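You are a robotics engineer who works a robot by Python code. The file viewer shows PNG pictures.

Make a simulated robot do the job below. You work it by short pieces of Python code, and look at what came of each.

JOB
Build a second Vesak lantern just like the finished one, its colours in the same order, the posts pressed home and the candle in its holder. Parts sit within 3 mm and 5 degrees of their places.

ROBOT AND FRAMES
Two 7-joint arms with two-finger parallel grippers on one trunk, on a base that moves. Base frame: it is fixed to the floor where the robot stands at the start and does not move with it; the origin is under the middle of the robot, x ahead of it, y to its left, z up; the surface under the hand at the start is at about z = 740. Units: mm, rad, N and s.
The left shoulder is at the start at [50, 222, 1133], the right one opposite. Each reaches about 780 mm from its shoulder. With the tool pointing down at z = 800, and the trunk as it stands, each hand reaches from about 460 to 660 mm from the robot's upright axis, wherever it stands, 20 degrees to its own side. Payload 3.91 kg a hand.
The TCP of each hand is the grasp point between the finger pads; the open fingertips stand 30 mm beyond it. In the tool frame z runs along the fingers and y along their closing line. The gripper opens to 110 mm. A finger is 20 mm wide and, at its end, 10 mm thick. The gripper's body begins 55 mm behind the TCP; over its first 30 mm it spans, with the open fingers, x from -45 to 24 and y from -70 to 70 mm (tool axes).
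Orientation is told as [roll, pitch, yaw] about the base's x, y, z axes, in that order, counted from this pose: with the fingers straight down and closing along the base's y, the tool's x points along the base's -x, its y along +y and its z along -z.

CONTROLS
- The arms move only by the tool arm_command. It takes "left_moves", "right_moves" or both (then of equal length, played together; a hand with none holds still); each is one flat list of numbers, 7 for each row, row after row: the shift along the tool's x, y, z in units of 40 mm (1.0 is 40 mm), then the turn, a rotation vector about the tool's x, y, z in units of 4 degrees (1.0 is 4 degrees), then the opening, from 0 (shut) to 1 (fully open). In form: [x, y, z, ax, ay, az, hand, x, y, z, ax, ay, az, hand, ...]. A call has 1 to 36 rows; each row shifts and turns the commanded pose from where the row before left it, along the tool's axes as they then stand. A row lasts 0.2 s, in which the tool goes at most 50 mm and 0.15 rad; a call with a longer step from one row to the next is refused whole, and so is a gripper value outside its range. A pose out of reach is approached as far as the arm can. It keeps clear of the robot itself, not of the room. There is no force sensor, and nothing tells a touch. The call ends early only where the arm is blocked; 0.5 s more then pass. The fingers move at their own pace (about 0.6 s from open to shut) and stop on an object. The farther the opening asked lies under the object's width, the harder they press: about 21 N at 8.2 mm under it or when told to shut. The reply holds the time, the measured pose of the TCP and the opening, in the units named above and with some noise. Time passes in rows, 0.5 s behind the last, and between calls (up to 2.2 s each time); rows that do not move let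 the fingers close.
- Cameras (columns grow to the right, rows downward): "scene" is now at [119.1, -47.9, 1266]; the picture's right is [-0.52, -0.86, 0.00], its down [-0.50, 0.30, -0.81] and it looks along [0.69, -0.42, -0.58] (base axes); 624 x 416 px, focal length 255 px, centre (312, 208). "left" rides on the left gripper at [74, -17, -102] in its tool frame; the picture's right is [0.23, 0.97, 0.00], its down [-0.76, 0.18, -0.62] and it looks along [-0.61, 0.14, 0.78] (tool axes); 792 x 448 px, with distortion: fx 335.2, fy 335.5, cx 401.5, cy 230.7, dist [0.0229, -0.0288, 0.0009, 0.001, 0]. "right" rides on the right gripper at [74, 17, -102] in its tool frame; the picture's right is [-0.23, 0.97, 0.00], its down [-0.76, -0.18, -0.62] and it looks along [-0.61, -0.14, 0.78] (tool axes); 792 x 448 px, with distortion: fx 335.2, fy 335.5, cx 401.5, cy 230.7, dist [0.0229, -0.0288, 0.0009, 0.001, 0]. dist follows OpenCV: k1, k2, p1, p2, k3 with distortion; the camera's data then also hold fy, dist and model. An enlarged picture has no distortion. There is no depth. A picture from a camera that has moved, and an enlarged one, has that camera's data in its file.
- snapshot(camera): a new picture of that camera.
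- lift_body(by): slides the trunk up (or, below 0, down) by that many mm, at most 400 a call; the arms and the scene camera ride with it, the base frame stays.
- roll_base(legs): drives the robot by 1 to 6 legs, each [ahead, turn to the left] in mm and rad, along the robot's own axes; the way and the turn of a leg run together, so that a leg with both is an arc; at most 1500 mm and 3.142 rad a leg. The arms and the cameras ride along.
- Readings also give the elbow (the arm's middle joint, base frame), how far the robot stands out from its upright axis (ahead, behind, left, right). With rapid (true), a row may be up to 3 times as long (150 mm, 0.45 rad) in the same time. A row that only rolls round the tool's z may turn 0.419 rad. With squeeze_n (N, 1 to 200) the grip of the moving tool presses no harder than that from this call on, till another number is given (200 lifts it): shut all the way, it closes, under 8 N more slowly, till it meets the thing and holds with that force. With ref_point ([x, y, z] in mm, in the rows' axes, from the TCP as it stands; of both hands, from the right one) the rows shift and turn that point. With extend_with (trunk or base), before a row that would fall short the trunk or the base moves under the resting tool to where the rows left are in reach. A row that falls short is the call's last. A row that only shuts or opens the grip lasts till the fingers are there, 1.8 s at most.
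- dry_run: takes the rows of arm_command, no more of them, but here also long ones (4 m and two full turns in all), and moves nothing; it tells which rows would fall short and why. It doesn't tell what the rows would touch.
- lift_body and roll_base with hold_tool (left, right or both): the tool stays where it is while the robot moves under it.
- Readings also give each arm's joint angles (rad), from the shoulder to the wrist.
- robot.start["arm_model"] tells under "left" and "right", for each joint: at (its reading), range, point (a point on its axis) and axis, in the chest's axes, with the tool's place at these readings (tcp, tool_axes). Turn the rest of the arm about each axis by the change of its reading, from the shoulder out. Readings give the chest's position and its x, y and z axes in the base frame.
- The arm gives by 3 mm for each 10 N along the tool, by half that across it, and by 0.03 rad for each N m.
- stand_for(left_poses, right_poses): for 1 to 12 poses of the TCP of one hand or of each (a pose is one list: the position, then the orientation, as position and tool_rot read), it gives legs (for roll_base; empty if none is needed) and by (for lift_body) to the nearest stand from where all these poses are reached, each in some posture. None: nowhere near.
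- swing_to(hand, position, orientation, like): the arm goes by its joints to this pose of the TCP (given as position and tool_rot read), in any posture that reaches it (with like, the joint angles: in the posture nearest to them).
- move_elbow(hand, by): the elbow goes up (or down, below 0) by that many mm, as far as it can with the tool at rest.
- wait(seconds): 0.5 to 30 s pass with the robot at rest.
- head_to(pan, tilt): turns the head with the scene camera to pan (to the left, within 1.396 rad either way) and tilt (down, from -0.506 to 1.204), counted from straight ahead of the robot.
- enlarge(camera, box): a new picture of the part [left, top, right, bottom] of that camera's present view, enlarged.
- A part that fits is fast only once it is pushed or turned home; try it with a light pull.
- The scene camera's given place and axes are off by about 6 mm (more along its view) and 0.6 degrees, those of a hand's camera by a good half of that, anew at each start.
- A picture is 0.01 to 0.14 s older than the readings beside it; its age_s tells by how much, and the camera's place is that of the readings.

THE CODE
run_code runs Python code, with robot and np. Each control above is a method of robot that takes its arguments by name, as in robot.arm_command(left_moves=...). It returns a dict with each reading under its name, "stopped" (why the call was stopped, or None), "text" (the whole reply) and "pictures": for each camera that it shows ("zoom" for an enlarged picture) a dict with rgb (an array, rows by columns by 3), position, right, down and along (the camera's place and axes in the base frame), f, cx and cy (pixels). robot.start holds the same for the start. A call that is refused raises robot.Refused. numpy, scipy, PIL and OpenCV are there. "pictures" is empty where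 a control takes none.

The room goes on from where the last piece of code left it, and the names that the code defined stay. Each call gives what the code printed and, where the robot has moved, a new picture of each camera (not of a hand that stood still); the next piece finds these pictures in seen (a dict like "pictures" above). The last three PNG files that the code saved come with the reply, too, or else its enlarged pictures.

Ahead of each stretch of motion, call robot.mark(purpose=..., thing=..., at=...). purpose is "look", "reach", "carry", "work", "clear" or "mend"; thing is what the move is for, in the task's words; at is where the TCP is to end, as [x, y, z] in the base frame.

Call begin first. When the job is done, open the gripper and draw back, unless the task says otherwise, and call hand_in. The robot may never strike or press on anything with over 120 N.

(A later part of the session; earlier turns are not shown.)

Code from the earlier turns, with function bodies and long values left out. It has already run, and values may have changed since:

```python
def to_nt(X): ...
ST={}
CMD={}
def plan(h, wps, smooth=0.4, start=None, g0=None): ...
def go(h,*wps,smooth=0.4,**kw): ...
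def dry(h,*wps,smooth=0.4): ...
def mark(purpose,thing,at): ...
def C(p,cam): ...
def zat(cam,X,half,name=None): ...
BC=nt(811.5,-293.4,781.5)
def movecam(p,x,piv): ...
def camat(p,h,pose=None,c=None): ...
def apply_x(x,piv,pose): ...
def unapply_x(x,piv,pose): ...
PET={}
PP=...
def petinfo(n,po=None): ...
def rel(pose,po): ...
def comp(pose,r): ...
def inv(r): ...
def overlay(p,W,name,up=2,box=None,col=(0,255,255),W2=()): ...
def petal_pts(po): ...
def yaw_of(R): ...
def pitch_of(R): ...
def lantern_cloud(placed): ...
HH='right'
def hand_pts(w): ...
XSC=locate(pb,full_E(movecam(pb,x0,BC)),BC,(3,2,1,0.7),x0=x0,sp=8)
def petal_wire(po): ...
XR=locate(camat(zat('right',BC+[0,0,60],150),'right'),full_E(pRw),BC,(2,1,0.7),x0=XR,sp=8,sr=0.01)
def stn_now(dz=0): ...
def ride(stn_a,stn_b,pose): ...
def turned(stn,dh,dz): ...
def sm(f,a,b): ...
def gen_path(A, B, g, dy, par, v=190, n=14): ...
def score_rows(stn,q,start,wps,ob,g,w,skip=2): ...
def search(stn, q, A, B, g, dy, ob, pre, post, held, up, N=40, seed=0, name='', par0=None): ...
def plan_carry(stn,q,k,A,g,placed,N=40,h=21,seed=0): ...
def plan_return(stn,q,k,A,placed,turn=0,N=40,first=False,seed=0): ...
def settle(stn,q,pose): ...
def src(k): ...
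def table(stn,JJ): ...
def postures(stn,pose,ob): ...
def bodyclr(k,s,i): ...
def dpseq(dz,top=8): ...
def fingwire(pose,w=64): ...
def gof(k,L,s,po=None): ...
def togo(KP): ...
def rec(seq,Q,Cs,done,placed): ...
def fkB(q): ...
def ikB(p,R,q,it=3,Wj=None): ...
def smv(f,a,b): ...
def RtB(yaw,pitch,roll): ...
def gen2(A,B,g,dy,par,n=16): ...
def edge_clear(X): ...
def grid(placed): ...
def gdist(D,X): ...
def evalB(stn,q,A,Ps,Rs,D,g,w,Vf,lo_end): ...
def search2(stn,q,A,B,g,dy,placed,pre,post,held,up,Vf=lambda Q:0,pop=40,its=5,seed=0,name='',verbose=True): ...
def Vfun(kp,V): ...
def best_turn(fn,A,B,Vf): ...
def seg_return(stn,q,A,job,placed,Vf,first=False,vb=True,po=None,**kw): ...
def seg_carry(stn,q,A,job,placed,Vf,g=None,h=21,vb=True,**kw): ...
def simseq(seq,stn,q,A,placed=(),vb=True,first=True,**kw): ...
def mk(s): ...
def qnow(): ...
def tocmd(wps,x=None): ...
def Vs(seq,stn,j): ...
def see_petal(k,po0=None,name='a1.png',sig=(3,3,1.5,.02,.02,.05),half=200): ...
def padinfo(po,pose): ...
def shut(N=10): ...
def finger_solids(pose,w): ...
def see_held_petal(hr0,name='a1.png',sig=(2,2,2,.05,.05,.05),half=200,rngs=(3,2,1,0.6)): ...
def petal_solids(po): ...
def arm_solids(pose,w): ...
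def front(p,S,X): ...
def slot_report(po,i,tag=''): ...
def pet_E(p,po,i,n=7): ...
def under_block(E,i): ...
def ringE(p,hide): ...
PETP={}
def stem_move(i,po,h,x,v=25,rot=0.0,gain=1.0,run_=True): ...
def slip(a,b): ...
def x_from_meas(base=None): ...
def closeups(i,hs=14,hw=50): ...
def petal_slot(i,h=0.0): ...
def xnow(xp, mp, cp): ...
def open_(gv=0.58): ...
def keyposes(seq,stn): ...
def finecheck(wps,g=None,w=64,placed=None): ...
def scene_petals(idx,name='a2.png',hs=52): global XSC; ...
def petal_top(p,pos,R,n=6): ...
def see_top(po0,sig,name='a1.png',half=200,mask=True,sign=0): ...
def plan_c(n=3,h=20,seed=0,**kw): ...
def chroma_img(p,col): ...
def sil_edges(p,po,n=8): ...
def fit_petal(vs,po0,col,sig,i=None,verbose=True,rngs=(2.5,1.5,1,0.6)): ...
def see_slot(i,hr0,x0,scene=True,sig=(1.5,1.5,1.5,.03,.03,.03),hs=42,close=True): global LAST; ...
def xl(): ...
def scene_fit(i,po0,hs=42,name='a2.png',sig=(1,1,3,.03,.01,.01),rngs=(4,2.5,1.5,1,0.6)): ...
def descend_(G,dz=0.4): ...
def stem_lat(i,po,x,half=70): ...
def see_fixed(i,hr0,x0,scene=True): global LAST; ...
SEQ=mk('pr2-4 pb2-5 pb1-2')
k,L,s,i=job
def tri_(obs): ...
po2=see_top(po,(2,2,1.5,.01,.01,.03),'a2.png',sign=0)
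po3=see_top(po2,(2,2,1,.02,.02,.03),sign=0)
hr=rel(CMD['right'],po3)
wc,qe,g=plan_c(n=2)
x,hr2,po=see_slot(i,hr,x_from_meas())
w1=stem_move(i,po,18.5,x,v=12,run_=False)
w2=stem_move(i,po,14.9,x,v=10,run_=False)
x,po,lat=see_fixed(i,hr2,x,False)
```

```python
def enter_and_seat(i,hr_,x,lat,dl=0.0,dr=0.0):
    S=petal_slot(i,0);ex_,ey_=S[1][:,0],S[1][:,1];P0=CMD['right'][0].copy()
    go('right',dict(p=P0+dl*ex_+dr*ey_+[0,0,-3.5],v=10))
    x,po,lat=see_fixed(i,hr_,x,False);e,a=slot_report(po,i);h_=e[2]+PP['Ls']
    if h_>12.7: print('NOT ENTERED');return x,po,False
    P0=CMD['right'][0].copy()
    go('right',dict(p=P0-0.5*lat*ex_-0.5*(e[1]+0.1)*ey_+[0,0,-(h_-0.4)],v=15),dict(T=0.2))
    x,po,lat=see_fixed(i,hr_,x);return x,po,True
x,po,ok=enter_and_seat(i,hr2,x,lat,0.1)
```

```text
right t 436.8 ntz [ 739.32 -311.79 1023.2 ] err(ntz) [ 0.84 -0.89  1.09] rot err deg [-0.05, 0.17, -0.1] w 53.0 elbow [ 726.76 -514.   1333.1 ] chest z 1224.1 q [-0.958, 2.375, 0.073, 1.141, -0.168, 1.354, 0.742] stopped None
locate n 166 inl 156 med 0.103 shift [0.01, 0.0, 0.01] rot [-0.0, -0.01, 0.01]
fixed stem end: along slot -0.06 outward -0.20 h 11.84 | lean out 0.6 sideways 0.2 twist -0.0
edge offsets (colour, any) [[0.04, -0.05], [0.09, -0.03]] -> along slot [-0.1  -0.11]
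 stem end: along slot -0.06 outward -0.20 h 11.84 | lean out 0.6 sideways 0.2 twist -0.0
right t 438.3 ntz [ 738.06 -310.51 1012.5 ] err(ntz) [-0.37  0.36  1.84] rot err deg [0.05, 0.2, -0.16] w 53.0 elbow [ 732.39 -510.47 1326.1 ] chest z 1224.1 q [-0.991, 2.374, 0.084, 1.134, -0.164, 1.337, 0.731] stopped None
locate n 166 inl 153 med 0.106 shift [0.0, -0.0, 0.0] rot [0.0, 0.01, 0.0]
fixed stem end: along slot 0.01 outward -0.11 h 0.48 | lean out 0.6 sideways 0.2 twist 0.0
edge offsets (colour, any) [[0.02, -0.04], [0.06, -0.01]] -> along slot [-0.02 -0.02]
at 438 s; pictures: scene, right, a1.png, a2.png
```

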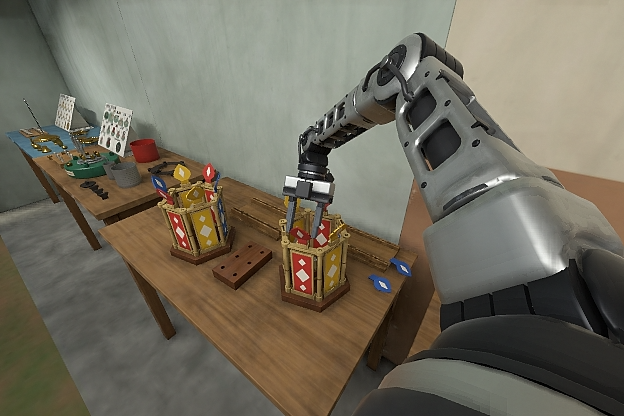

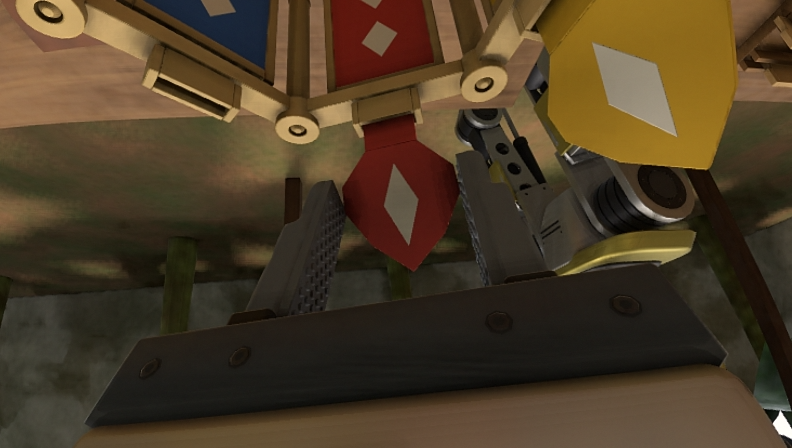

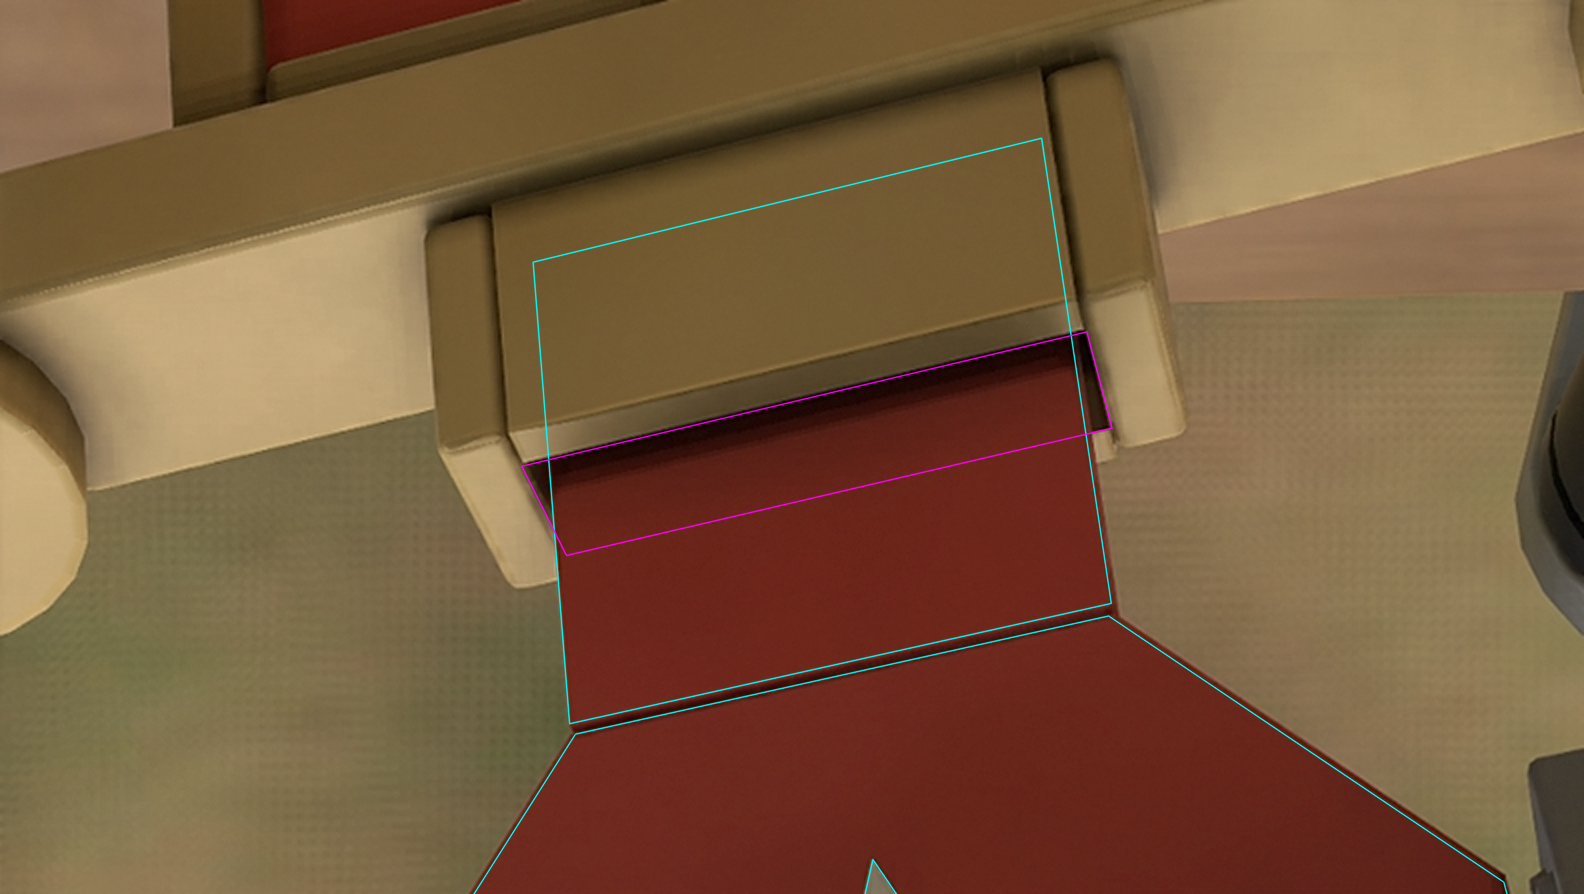

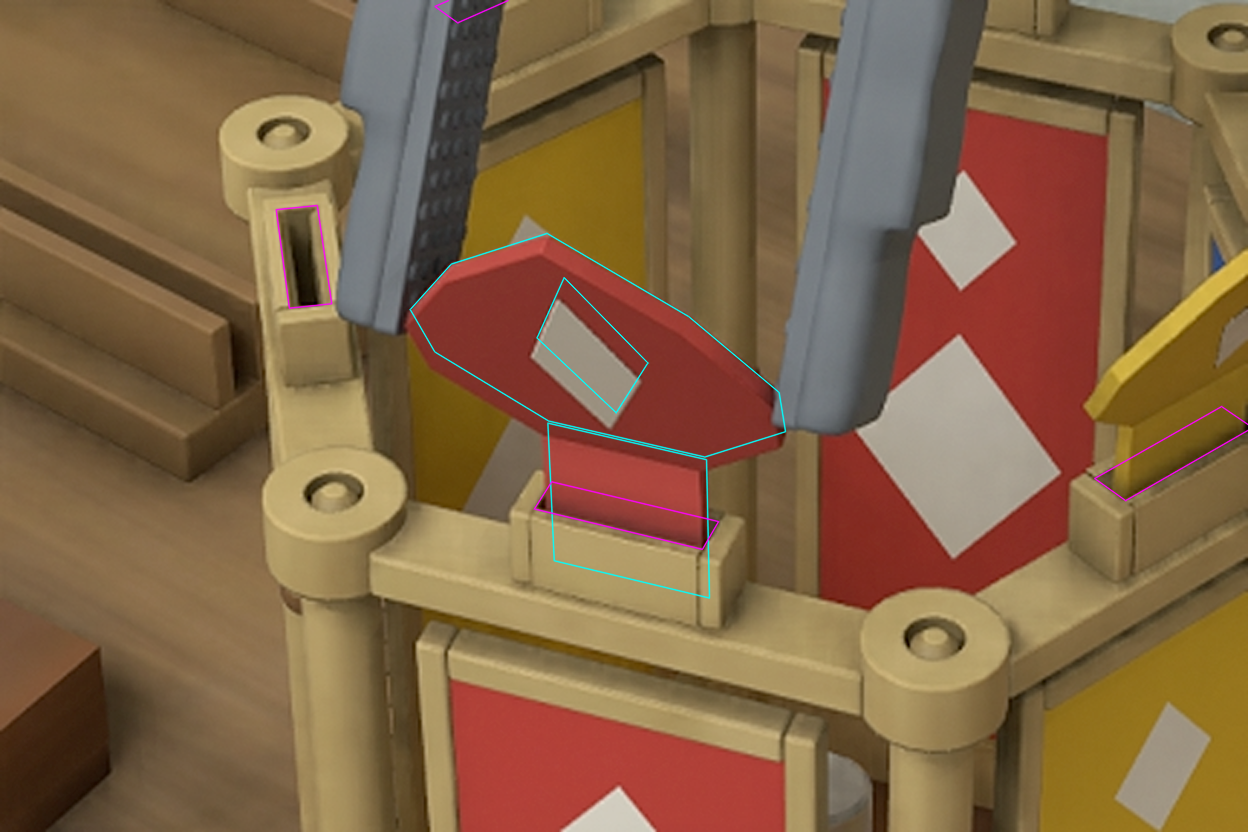

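```python
mark('clear','red petal',CMD['right'][0]-CMD['right'][1][:,2]*26+[0,0,14])
r=open_()
x,hr5,po=see_slot(i,hr2,x,sig=(.5,.5,1,.05,.05,.05));PETP[4]=po;DONEP=[1,0,3,4];SEQ=SEQ[1:]
pzs=movecam(C(zat('scene',unapply_x(XSC,BC,((PET['pb2'][0]+PET['pb1'][0])/2,np.eye(3)))[0],42),'scene'),XSC,BC)
overlay(pzs,petal_wire(PET['pb1'])+petal_wire(PET['pb2']),'a1.png',2)
A=apply_x(XR,BC,CMD['right']);stn=stn_now();qq=qnow()
for sq in ('pb2+5 pb1-2','pb2-5 pb1-2','pb2+5 pb1+2','pb2-5 pb1+2'):
    print(sq);print(simseq(mk(sq),stn,qq,A,DONEP,first=False))
```

```text
right t 439.0 ntz [ 738.09 -310.82 1012.2 ] err(ntz) [-0.33  0.05  1.54] rot err deg [0.16, -0.0, -0.19] w 64.0 elbow [ 729.75 -510.27 1328.  ] chest z 1224.1 q [-0.986, 2.372, 0.08, 1.141, -0.166, 1.33, 0.733] stopped None
locate n 164 inl 154 med 0.099 shift [-0.02, -0.01, -0.02] rot [0.02, -0.07, -0.01]
fit n 134 inl 127 med 0.046
hand  stem end: along slot -0.08 outward -1.12 h 0.79 | lean out 3.7 sideways 0.2 twist 0.8
locate n 236 inl 220 med 0.1 shift [0.03, 0.02, 0.17] rot [-0.0, 0.05, -0.01]
fit n 238 inl 226 med 0.065
both  stem end: along slot 0.04 outward -0.55 h 0.48 | lean out 3.4 sideways -0.0 twist 0.0
offset of this pose [ 4.53 -5.39  0.19]
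pb2+5 pb1-2
to pb2  c 6.2 T 3.5 dy -117 body 76 fing 32 room 52 | e 0.0 v 1.0 m 0.18/0.36 arm 137 | e 0.0 v 1.0 m 0.19/0.36 arm 137 [0.02, 1.28, -0.59, 0.61, -0.81, 0.79, 1.99] [800.0, -693.0, 1127.0]
pb2>5   c 9.7 T 6.6 dy  237 body 39 fing 31 room 52 | e 0.1 v 1.8 m 0.35/0.92 arm 130 | e 0.1 v 1.8 m 0.35/0.86 arm 127 [0.65, 1.24, -0.7, 1.17, -0.73, 1.09, -1.44] [799.0, -634.0, 1146.0]
to pb1  c 5.0 T 2.6 dy  -63 body 35 fing 34 room 48 | e 0.0 v 1.1 m 0.39/0.39 arm 144 | e 0.0 v 0.9 m 0.39/0.39 arm 144 [0.77, 1.58, -1.91, 1.39, 1.21, 0.22, -2.61] [815.0, -707.0, 1207.0]
pb1>2   c 20.5 T 3.4 dy   63 body 43 fing 34 room 47 | e 0.0 v 2.0 m 0.10/0.10 arm 147 | e 59.3 v 2.0 m 0.02/0.02 arm 147 [-0.98, 2.47, 0.13, 1.22, -1.14, 1.33, -0.82] [715.0, -501.0, 1337.0]
41.42574434501124
pb2-5 pb1-2
to pb2  c 5.4 T 2.8 dy   63 body 76 fing 31 room 41 | e 0.0 v 1.1 m 0.18/0.40 arm 155 | e 0.0 v 1.0 m 0.19/0.40 arm 155 [0.04, 1.33, -0.86, 0.65, -0.32, 0.7, -1.4] [804.0, -696.0, 1139.0]
pb2>5   c 7.2 T 4.0 dy -123 body 34 fing 28 room 39 | e 0.0 v 1.5 m 0.38/0.91 arm 141 | e 0.0 v 1.5 m 0.38/0.86 arm 134 [0.72, 1.25, -0.74, 1.21, -0.86, 1.1, 1.81] [801.0, -631.0, 1154.0]
to pb1  c 7.2 T 4.4 dy  117 body 41 fing 26 room 48 | e 0.0 v 0.9 m 0.43/0.73 arm 148 | e 0.1 v 1.2 m 0.43/0.63 arm 148 [0.69, 1.58, -1.84, 1.39, -1.93, -0.22, 0.53] [815.0, -707.0, 1207.0]
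pb1>2   c 8.3 T 3.5 dy   63 body 43 fing 28 room 47 | e 0.1 v 2.1 m 0.15/0.15 arm 147 | e 0.1 v 2.7 m 0.15/0.15 arm 147 [-0.99, 2.42, 0.21, 1.22, -1.22, 1.38, -0.8] [725.0, -507.0, 1330.0]
27.985556303929734
pb2+5 pb1+2
to pb2  c 6.2 T 3.5 dy -117 body 76 fing 32 room 52 | e 0.0 v 1.0 m 0.18/0.36 arm 137 | e 0.0 v 1.0 m 0.19/0.36 arm 137 [0.02, 1.28, -0.59, 0.61, -0.81, 0.79, 1.99] [800.0, -693.0, 1127.0]
pb2>5   c 9.8 T 6.4 dy  237 body 39 fing 41 room 52 | e 0.1 v 1.8 m 0.35/0.92 arm 130 | e 0.1 v 1.8 m 0.35/0.92 arm 130 [0.94, 1.3, -1.14, 1.17, -0.52, 1.03, -1.55] [805.0, -630.0, 1174.0]
to pb1  c 8.9 T 6.6 dy -243 body 35 fing 30 room 55 | e 0.0 v 1.0 m 0.20/0.39 arm 144 | e 0.0 v 1.0 m 0.20/0.39 arm 144 [0.76, 1.57, -1.74, 1.35, -0.9, 0.23, 2.61] [815.0, -702.0, 1207.0]
pb1>2   c 29.7 T 2.9 dy   63 body 52 fing 36 room 53 | e 8.4 v 1.4 m 0.02/0.04 arm 130 | e 34.2 v 1.4 m 0.02/0.02 arm 130 [1.54, 0.96, -1.8, 1.14, -2.06, 1.97, 2.35] [762.0, -523.0, 1214.0]
54.66855433921248
pb2-5 pb1+2
to pb2  c 5.5 T 2.8 dy   63 body 75 fing 26 room 41 | e 0.0 v 1.1 m 0.18/0.40 arm 155 | e 0.0 v 1.0 m 0.19/0.40 arm 155 [0.17, 1.35, -1.1, 0.65, -0.17, 0.69, -1.46] [805.0, -690.0, 1144.0]
pb2>5   c 7.4 T 4.0 dy -123 body 34 fing 36 room 39 | e 0.0 v 1.5 m 0.38/0.95 arm 130 | e 0.0 v 1.5 m 0.36/0.92 arm 130 [0.89, 1.29, -0.99, 1.21, -0.74, 1.05, 1.76] [804.0, -630.0, 1170.0]
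to pb1  c 4.5 T 2.6 dy  -63 body 41 fing 26 room 55 | e 0.0 v 0.6 m 0.26/0.39 arm 155 | e 0.0 v 0.7 m 0.24/0.39 arm 155 [0.51, 1.57, -1.49, 1.35, -0.9, 0.23, 2.61] [815.0, -702.0, 1207.0]
pb1>2   c 21.7 T 3.5 dy   63 body 52 fing 29 room 53 | e 4.4 v 1.0 m 0.02/0.02 arm 134 | e 11.0 v 2.2 m 0.02/0.02 arm 138 [-1.13, 2.49, 0.27, 1.14, -1.33, 1.52, 2.41] [708.0, -480.0, 1308.0]
39.0709210170471
at 439 s; pictures: scene, right, a2.png, a1.png
```

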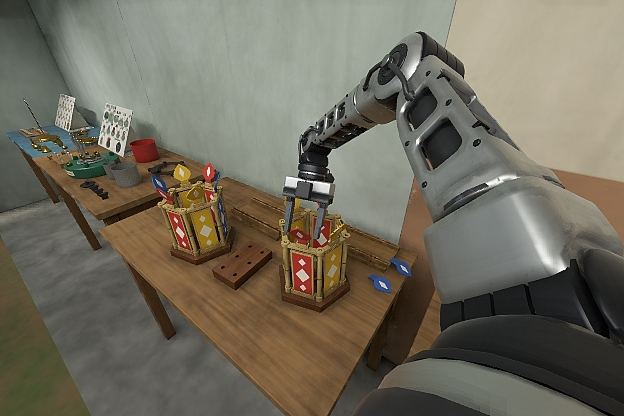

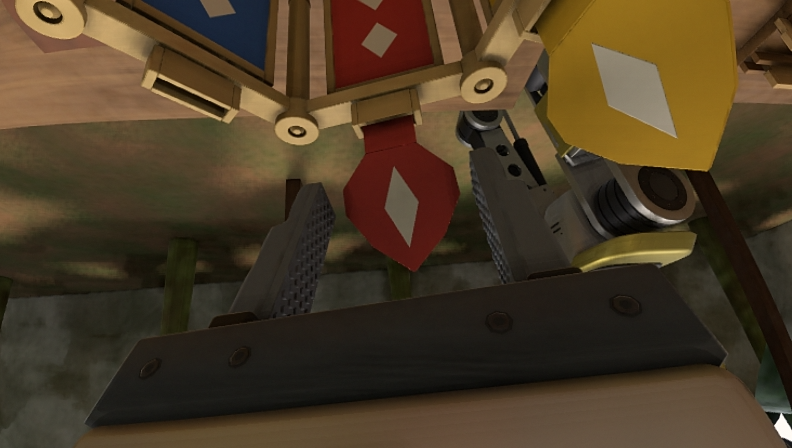

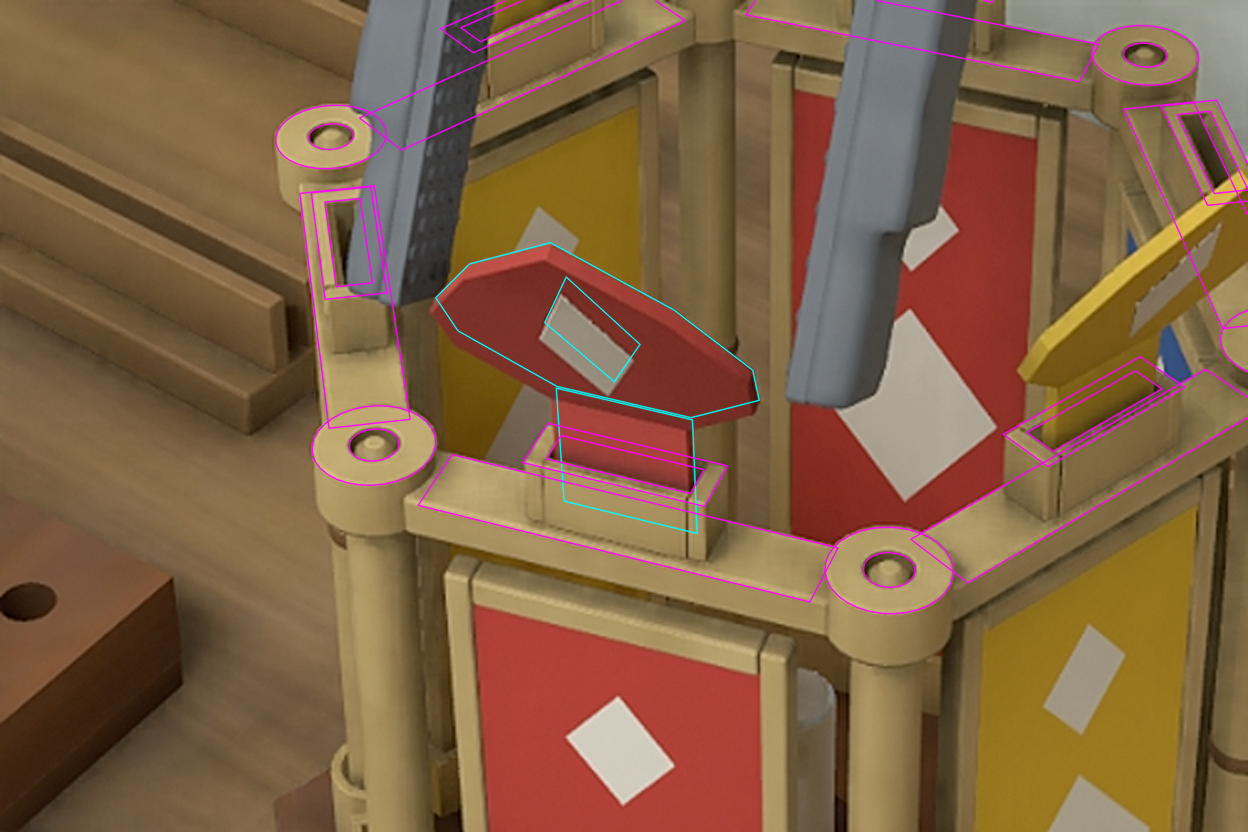

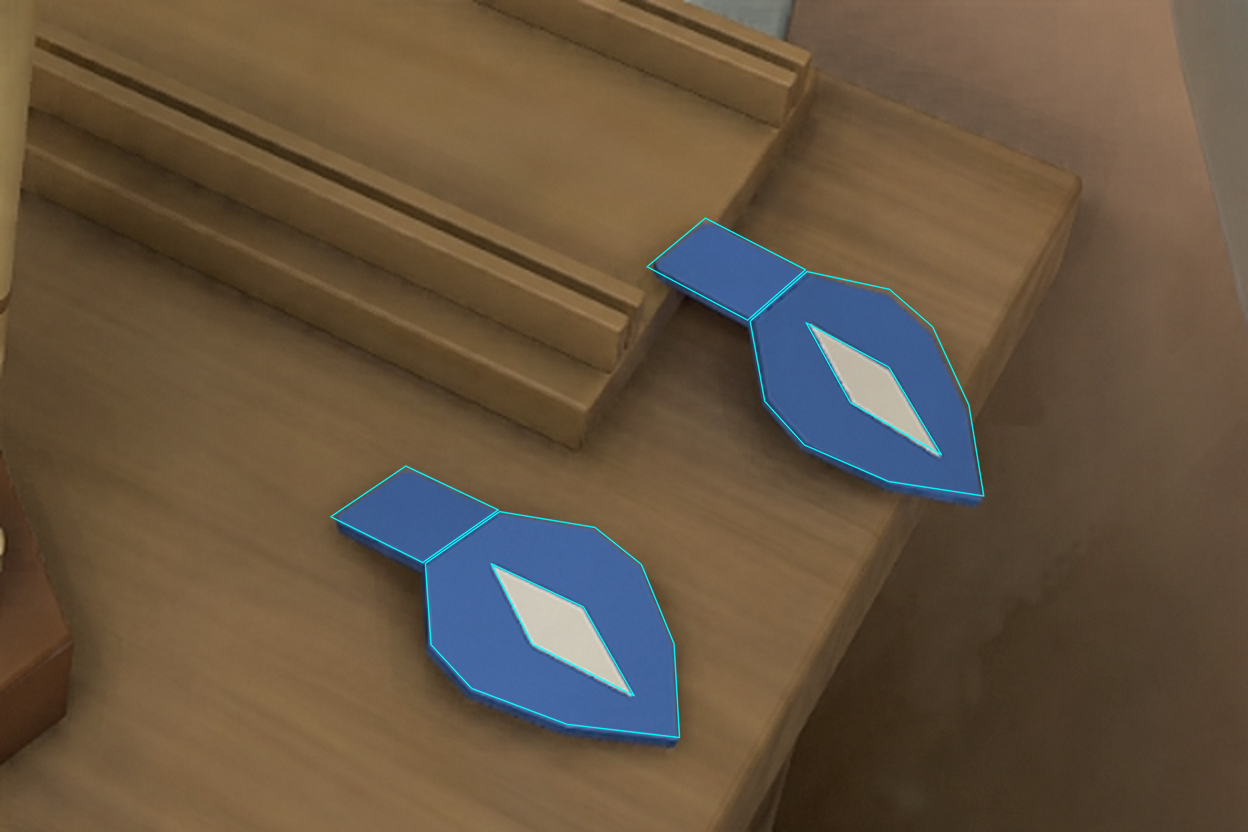

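```python
for sq in ([('pb2',31,-1,2),('pb1',39,-1,5)],[('pb2',31,-1,5),('pb1',40,-1,2)]):
    print(sq);print(simseq(sq,stn,qq,A,DONEP,first=False,pop=50,its=6))
HPs,FPs=hand_pts(64)
for kk,LL in (('pb2',30),('pb2',31),('pb2',33),('pb1',39),('pb1',41)):
    Gm=comp(PET[kk],gof(kk,LL,-1));X=HPs@Gm[1].T+Gm[0];d=edge_clear(X);print(kk,LL,d.min().round(1),HPs[d.argmin()],to_nt(X[d.argmin()]))
```

```text
[('pb2', 31, -1, 2), ('pb1', 39, -1, 5)]
to pb2  c 5.5 T 2.8 dy   63 body 75 fing 26 room 39 | e 0.0 v 1.2 m 0.18/0.40 arm 152 | e 0.0 v 1.1 m 0.19/0.40 arm 152 [0.15, 1.35, -1.09, 0.65, -0.12, 0.69, -1.49] [805.0, -691.0, 1144.0]
pb2>2   c 25.5 T 3.0 dy   57 body 34 fing 33 room 38 | e 3.4 v 1.5 m -0.13/0.03 arm 123 | e 42.6 v 1.5 m -0.11/0.02 arm 123 [1.57, 0.9, -1.94, 1.1, -2.04, 1.97, -0.77] [752.0, -509.0, 1217.0]
to pb1  c 24.0 T 4.8 dy  -63 body 32 fing 7 room 44 | e 4.6 v 1.0 m 0.02/0.43 arm 140 | e 6.2 v 2.1 m 0.02/0.50 arm 140 [0.97, 1.58, -2.13, 1.39, -1.81, -0.27, 0.42] [815.0, -707.0, 1206.0]
pb1>5   c 6.7 T 3.9 dy -117 body 51 fing 24 room 43 | e 0.1 v 0.8 m 0.40/0.60 arm 139 | e 0.2 v 0.7 m 0.42/0.69 arm 139 [0.83, 1.13, -0.58, 1.27, -1.47, 1.4, 2.19] [788.0, -599.0, 1142.0]
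61.74944819112072
[('pb2', 31, -1, 5), ('pb1', 40, -1, 2)]
to pb2  c 5.4 T 2.8 dy   63 body 75 fing 26 room 39 | e 0.0 v 1.2 m 0.18/0.40 arm 152 | e 0.0 v 1.1 m 0.19/0.40 arm 152 [0.07, 1.34, -0.96, 0.65, -0.21, 0.69, -1.46] [804.0, -695.0, 1141.0]
pb2>5   c 7.2 T 4.0 dy -123 body 36 fing 26 room 38 | e 0.0 v 1.5 m 0.26/0.96 arm 119 | e 0.0 v 1.5 m 0.26/0.92 arm 119 [0.95, 1.3, -1.07, 1.21, -0.74, 1.05, 1.77] [805.0, -629.0, 1176.0]
to pb1  c 6.9 T 4.4 dy  117 body 43 fing 26 room 42 | e 0.0 v 0.9 m 0.25/0.47 arm 137 | e 0.2 v 1.1 m 0.25/0.37 arm 137 [0.92, 1.57, -2.1, 1.39, -1.77, -0.3, 0.38] [815.0, -706.0, 1205.0]
pb1>2   c 7.1 T 3.3 dy   63 body 54 fing 37 room 41 | e 0.1 v 1.5 m 0.18/0.18 arm 135 | e 0.1 v 1.4 m 0.17/0.17 arm 135 [-0.96, 2.38, 0.21, 1.23, -1.22, 1.36, -0.82] [731.0, -516.0, 1333.0]
26.659617136329658
pb2 30 19.1 [-45.    20.   -70.67] [1038.76 -583.49  811.82]
pb2 31 17.4 [-45.    20.   -70.67] [1038.54 -584.68  810.4 ]
pb2 33 13.9 [-45.    20.   -70.67] [1038.13 -586.97  807.5 ]
pb1 39 24.0 [-45.    20.   -94.17] [ 921.12 -582.39  814.32]
pb1 41 19.9 [-45.    20.   -94.17] [ 920.49 -584.85  810.6 ]
at 439 s; pictures: none, as the robot has not moved
```

```python
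SEQ=[('pb2',30,-1,5),('pb1',40,-1,2)];job=SEQ[0];k,L,s,i=job
wps,qe,c=seg_return(stn,qnow(),A,job,DONEP,Vs(SEQ[:2],stn,0),pop=70,its=8)
wc=tocmd(wps);Gp=unapply_x(XR,BC,comp(PET[k],gof(k,L,s)));rd=dry('right',*wc,dict(p=Gp[0],R=Gp[1]));finecheck(wps)
print([(to_nt(w['p']).round().tolist(),round(yaw_of(w['R'])),round(pitch_of(w['R']))) for w in wc[::3]+wc[-1:]])
```

```text
to pb2  c 5.3 T 2.7 dy   63 body 76 fing 24 room 41 | e 0.0 v 1.1 m 0.18/0.40 arm 156 | e 0.0 v 1.0 m 0.19/0.40 arm 156 [0.11, 1.34, -0.99, 0.65, -0.24, 0.69, -1.43] [805.0, -693.0, 1142.0]
dry 19 every row is in reach
rows: body [48, 59, 71, 83, 93, 99, 99, 97, 89, 91, 105, 113, 122, 138, 156, 162, 162, 162]
rows: fing [4, 12, 25, 25, 17, 26, 46, 37, 40, 47, 60, 85, 110, 134, 148, 143, 140, 139]
[([751.0, -307.0, 1047.0], -162, 29), ([775.0, -318.0, 1053.0], -161, 25), ([838.0, -357.0, 1055.0], -149, 15), ([917.0, -420.0, 996.0], -127, -2), ([991.0, -478.0, 909.0], -108, -20), ([1024.0, -502.0, 846.0], -100, -30), ([1025.0, -502.0, 806.0], -99, -30)]
at 439 s; pictures: scene
```

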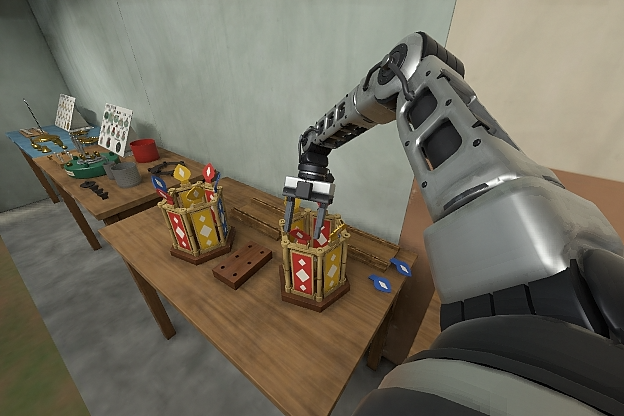

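```python
for j,dz in enumerate([4,7,10,10,10,10,10,8,5,2]): wps[j]=dict(wps[j],p=wps[j]['p']+[0,0,dz])
wc=tocmd(wps);rd=dry('right',*wc,dict(p=Gp[0],R=Gp[1]));finecheck(wps)
def minclear(wps,g=None,w=64,a=2,b=3):
    A_=apply_x(XR,BC,CMD['right']);pl=plan(HH,wps,0.4,start=A_,g0=0.5);HPs,FPs=hand_pts(w);S_=np.vstack([FPs,petal_pts(inv(g))]) if g is not None else FPs;ob=lantern_cloud(DONEP)
    return min(ob.query(S_@R.T+P)[0].min() for P,R,_ in pl[a:-b])
assert 'every row is in reach' in rd['text'] and minclear(wps)>20
mark('reach','blue petal',Gp[0])
r=go('right',*wc);print('predicted',qe.round(2))
po=see_top(unapply_x(XR,BC,PET[k]),(3,3,1.0,.02,.02,.05),None,sign=0);petinfo(k,po)
p=camat(zat('right',po[0]+po[1]@[0,5,20],220),'right')
G=comp(po,gof(k,L,s,po));overlay(p,petal_wire(po),'a1.png',2,W2=fingwire(G,ST['right_width']))
print('grasp',to_nt(G[0]),'from hover',to_nt(G[0]-CMD['right'][0]))
pq=scene_petals([0,1,3,4],hs=60)
```

```text
dry 19 every row is in reach
rows: body [48, 60, 74, 88, 101, 108, 107, 102, 93, 90, 103, 112, 121, 137, 155, 162, 162, 162]
rows: fing [4, 12, 26, 31, 22, 31, 48, 41, 42, 45, 57, 83, 108, 132, 148, 143, 140, 139]
right t 442.9 ntz [1025.97 -501.13  806.9 ] err(ntz) [1.23 1.2  1.02] rot err deg [0.12, 0.15, -0.07] w 64.0 elbow [ 798.92 -685.61 1146.  ] chest z 1224.1 q [0.126, 1.351, -1.021, 0.649, -0.215, 0.695, -1.435] stopped None
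predicted [ 0.11  1.34 -0.99  0.65 -0.24  0.69 -1.43]
fit n 98 inl 98 med 0.069
shift [-0.82 -1.36 -0.47] turn [1.22 1.95 0.61]
pb2 joint [1028.66 -473.67  756.55] tip [1019.37 -527.22  735.78] wide [ 997.85 -493.69  748.56] [1051.1  -501.87  745.83] stem end [1044.3  -450.27  754.42] [1020.61 -446.63  755.63] bearing -99 stem pitch 3 roll 3
grasp [1024.89 -503.7   773.01] from hover [  0.15  -1.37 -32.87]
locate n 421 inl 388 med 0.098 shift [-0.19, -0.08, 0.16] rot [-0.04, 0.02, -0.03]
fit n 110 inl 102 med 0.031
slot 0 stem end: along slot 0.20 outward -0.34 h 0.53 | lean out 4.1 sideways -0.0 twist -0.5
fit n 111 inl 110 med 0.064
slot 1 stem end: along slot -0.07 outward -0.26 h 0.83 | lean out 2.7 sideways 0.5 twist 0.5
fit n 110 inl 108 med 0.121
slot 3 stem end: along slot -0.52 outward -0.42 h 0.43 | lean out 3.5 sideways -0.4 twist -0.1
fit n 109 inl 109 med 0.048
slot 4 stem end: along slot 0.04 outward -0.46 h 0.55 | lean out 3.4 sideways 0.0 twist -0.0
at 443 s; pictures: scene, right, a1.png, a2.png
```

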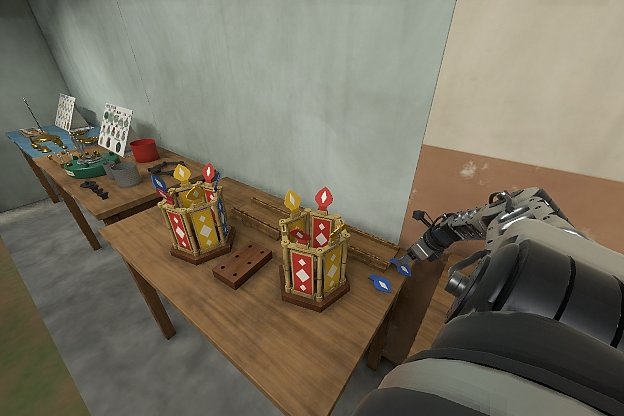

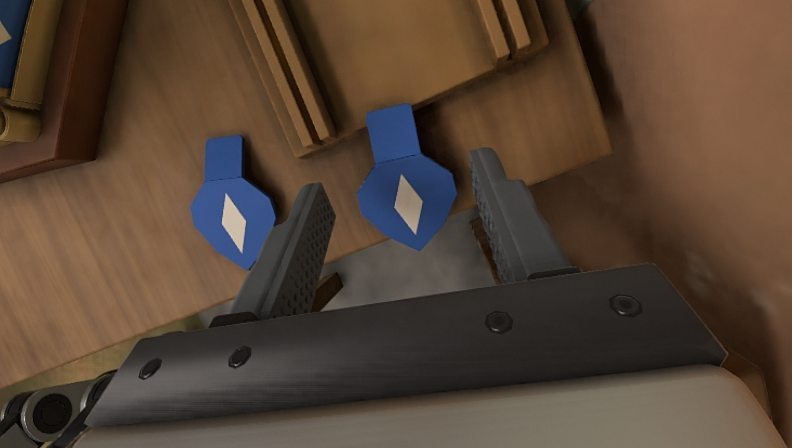

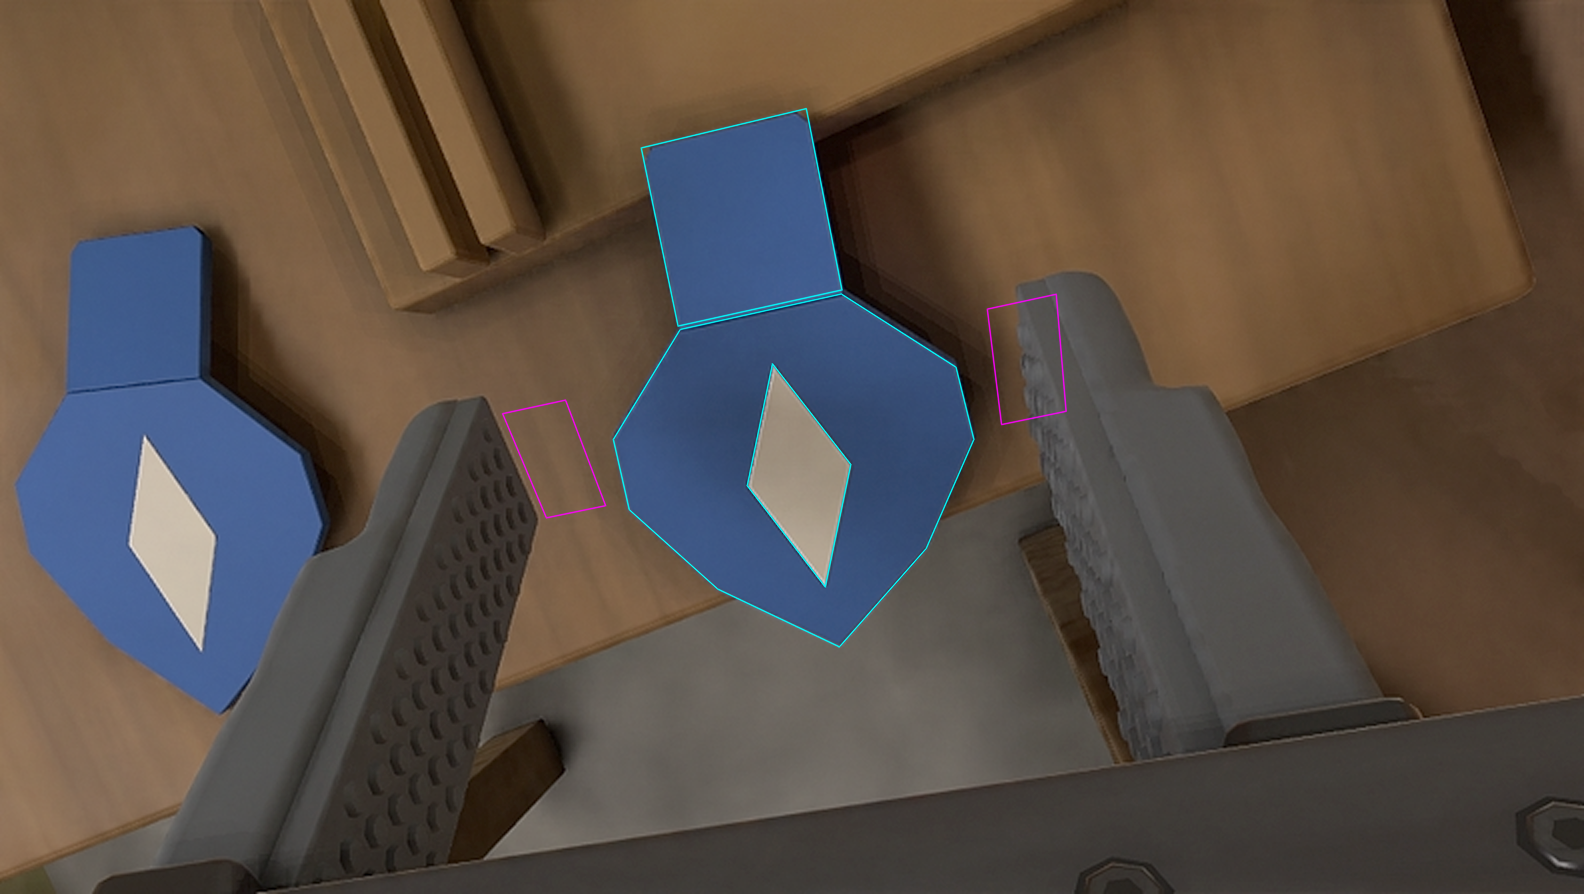

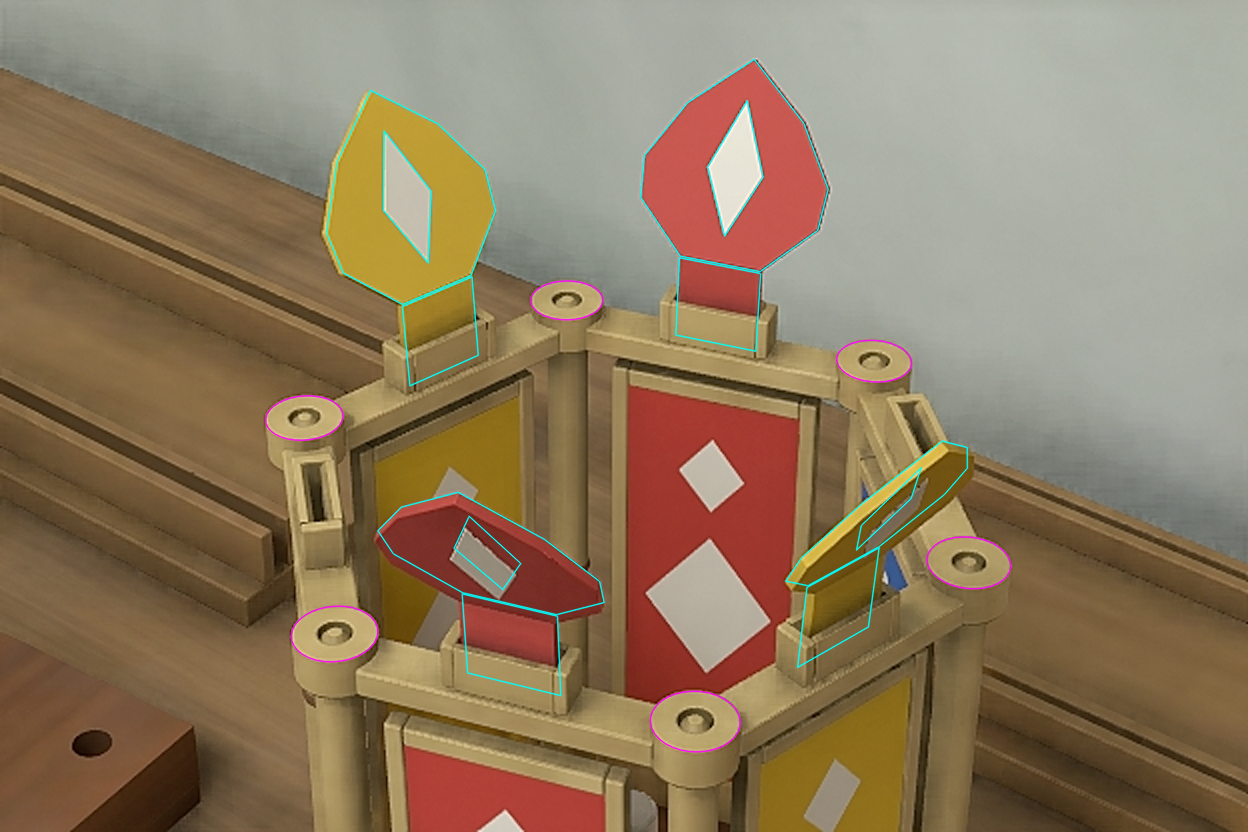

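```python
po=see_top(unapply_x(XR,BC,PET[k]),(3,3,1.0,.006,.006,.03),None,sign=0);petinfo(k,po)
G=comp(po,gof(k,L,s,po));print('from hover',to_nt(G[0]-CMD['right'][0]))
r=go('right',dict(p=G[0]+[0,0,12],R=G[1],v=60),dict(p=G[0]-[0,0,0.6],v=25))
po2=see_top(po,(2,2,1.5,.01,.01,.03),'a2.png',sign=0);padinfo(po2,CMD['right'])
```

```text
fit n 98 inl 83 med 0.103
shift [-0.94 -1.12 -0.69] turn [0.23 0.35 0.29]
pb2 joint [1028.54 -473.43  756.33] tip [1019.52 -527.29  736.24] wide [ 997.85 -493.42  747.83] [1051.11 -501.94  746.73] stem end [1044.37 -450.16  754.24] [1020.68 -446.37  754.73] bearing -99 stem pitch 4 roll 1
from hover [ -0.67  -1.2  -32.76]
right t 444.8 ntz [1023.97 -504.39  773.2 ] err(ntz) [-0.1  -0.87  0.68] rot err deg [-0.2, -0.29, -0.13] w 64.0 elbow [ 780.3  -663.65 1094.9 ] chest z 1224.1 q [0.241, 1.164, -1.028, 0.354, -0.297, 0.808, -1.496] stopped None
fit n 98 inl 95 med 0.103
shift [-0.3   0.11  0.28] turn [ 0.37  1.   -0.06]
 fingertip corner: across -0.43 along leaf 8.16 below leaf 2.36 z 751.5
 fingertip corner: across -0.63 along leaf 27.88 below leaf 5.69 z 741.5
at 445 s; pictures: scene, right, a2.png
```

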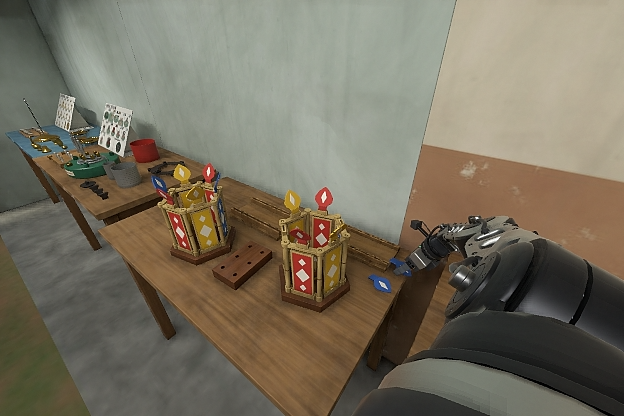

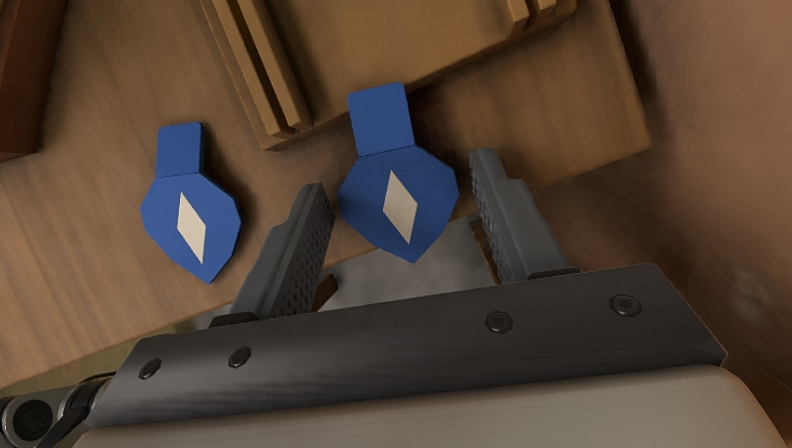

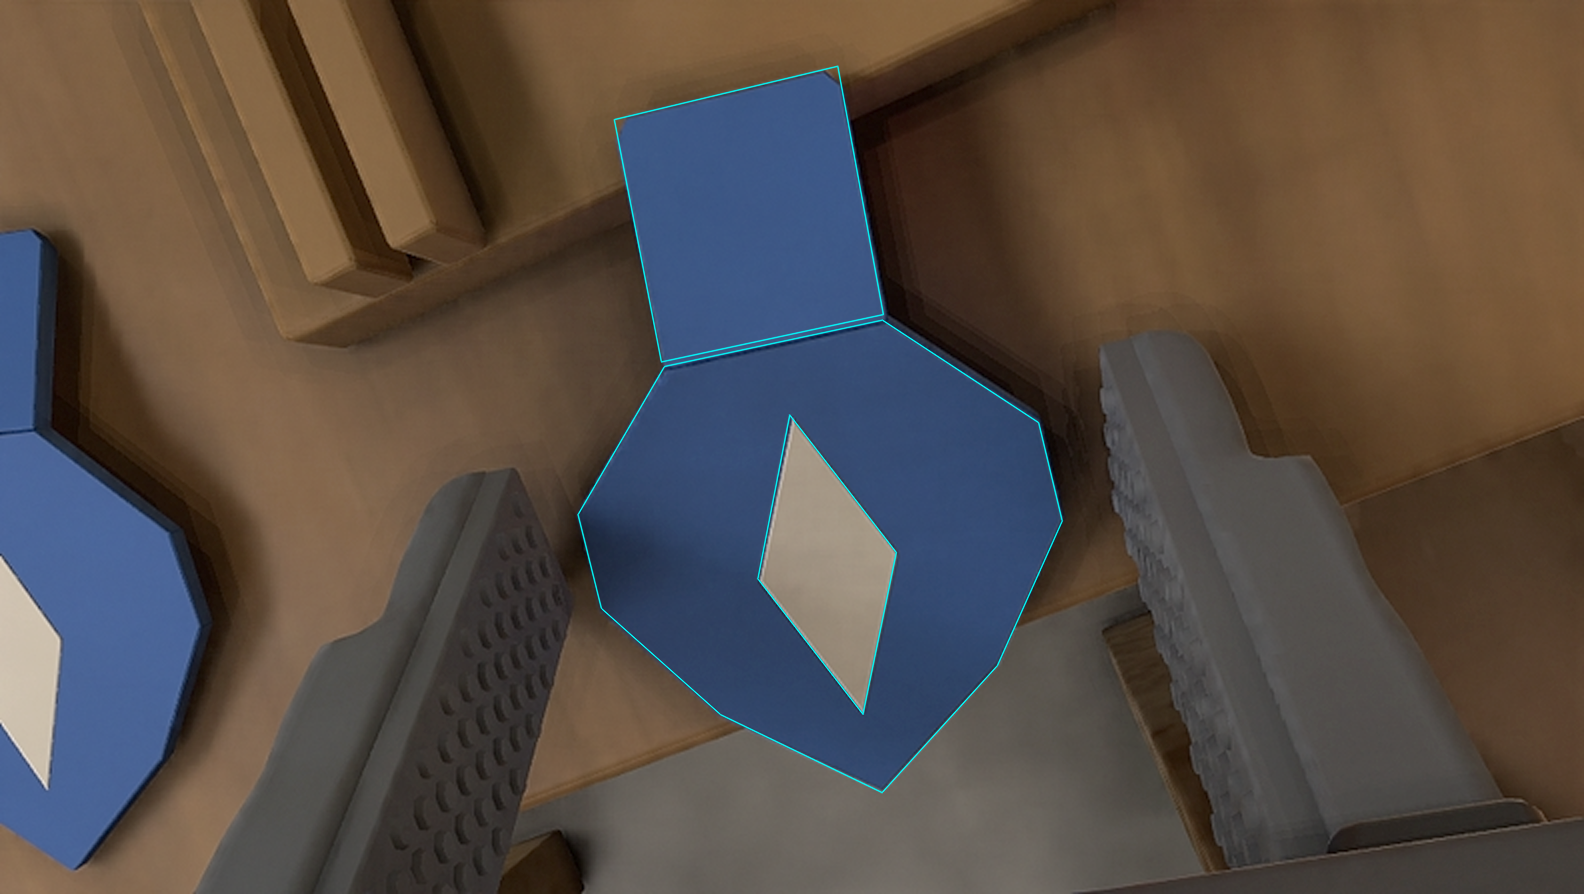

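```python
r=shut()
po3=see_top(po2,(2,2,1,.015,.015,.03),sign=0);padinfo(po3,CMD['right']);hr=rel(CMD['right'],po3)
wc,qe,g=plan_c(n=2)
```

```text
right t 446.0 ntz [1025.22 -502.81  773.5 ] err(ntz) [1.14 0.71 0.98] rot err deg [0.17, -0.2, -0.16] w 52.5 elbow [ 778.86 -662.01 1097.  ] chest z 1224.1 q [0.243, 1.161, -1.025, 0.347, -0.295, 0.813, -1.499] stopped None
fit n 86 inl 85 med 0.073
shift [ 0.47  0.16 -0.21] turn [0.32 0.66 0.73]
 fingertip corner: across 0.04 along leaf 8.32 below leaf 2.08 z 751.5
 fingertip corner: across -0.05 along leaf 28.05 below leaf 5.34 z 741.5
pb2>5   c 7.2 T 4.0 dy -121 body 38 fing 24 room 37 | e 0.0 v 1.5 m 0.32/0.90 arm 122 | e 0.0 v 1.5 m 0.32/0.86 arm 122 [0.93, 1.27, -1.04, 1.16, -0.72, 1.1, 1.73] [802.0, -623.0, 1169.0]
dry 25 every row is in reach
rows: body [160, 163, 163, 161, 157, 153, 150, 147, 144, 141, 135, 133, 123, 113, 104, 94, 84, 73, 62, 55, 59, 42, 34, 33, 33]
rows: fing [142, 142, 142, 145, 153, 152, 144, 133, 118, 102, 83, 69, 60, 50, 43, 28, 21, 33, 47, 55, 41, 23, 12, 10, 9]
[([1024.0, -503.0, 803.0], -99, -30), ([1021.0, -501.0, 842.0], -101, -23), ([997.0, -477.0, 927.0], -129, -2), ([912.0, -390.0, 1011.0], -178, 29), ([814.0, -294.0, 1052.0], 149, 50), ([760.0, -243.0, 1048.0], 140, 56), ([758.0, -243.0, 1019.0], 140, 56), ([758.0, -243.0, 1019.0], 140, 56)]
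at 446 s; pictures: scene, right, a1.png
```

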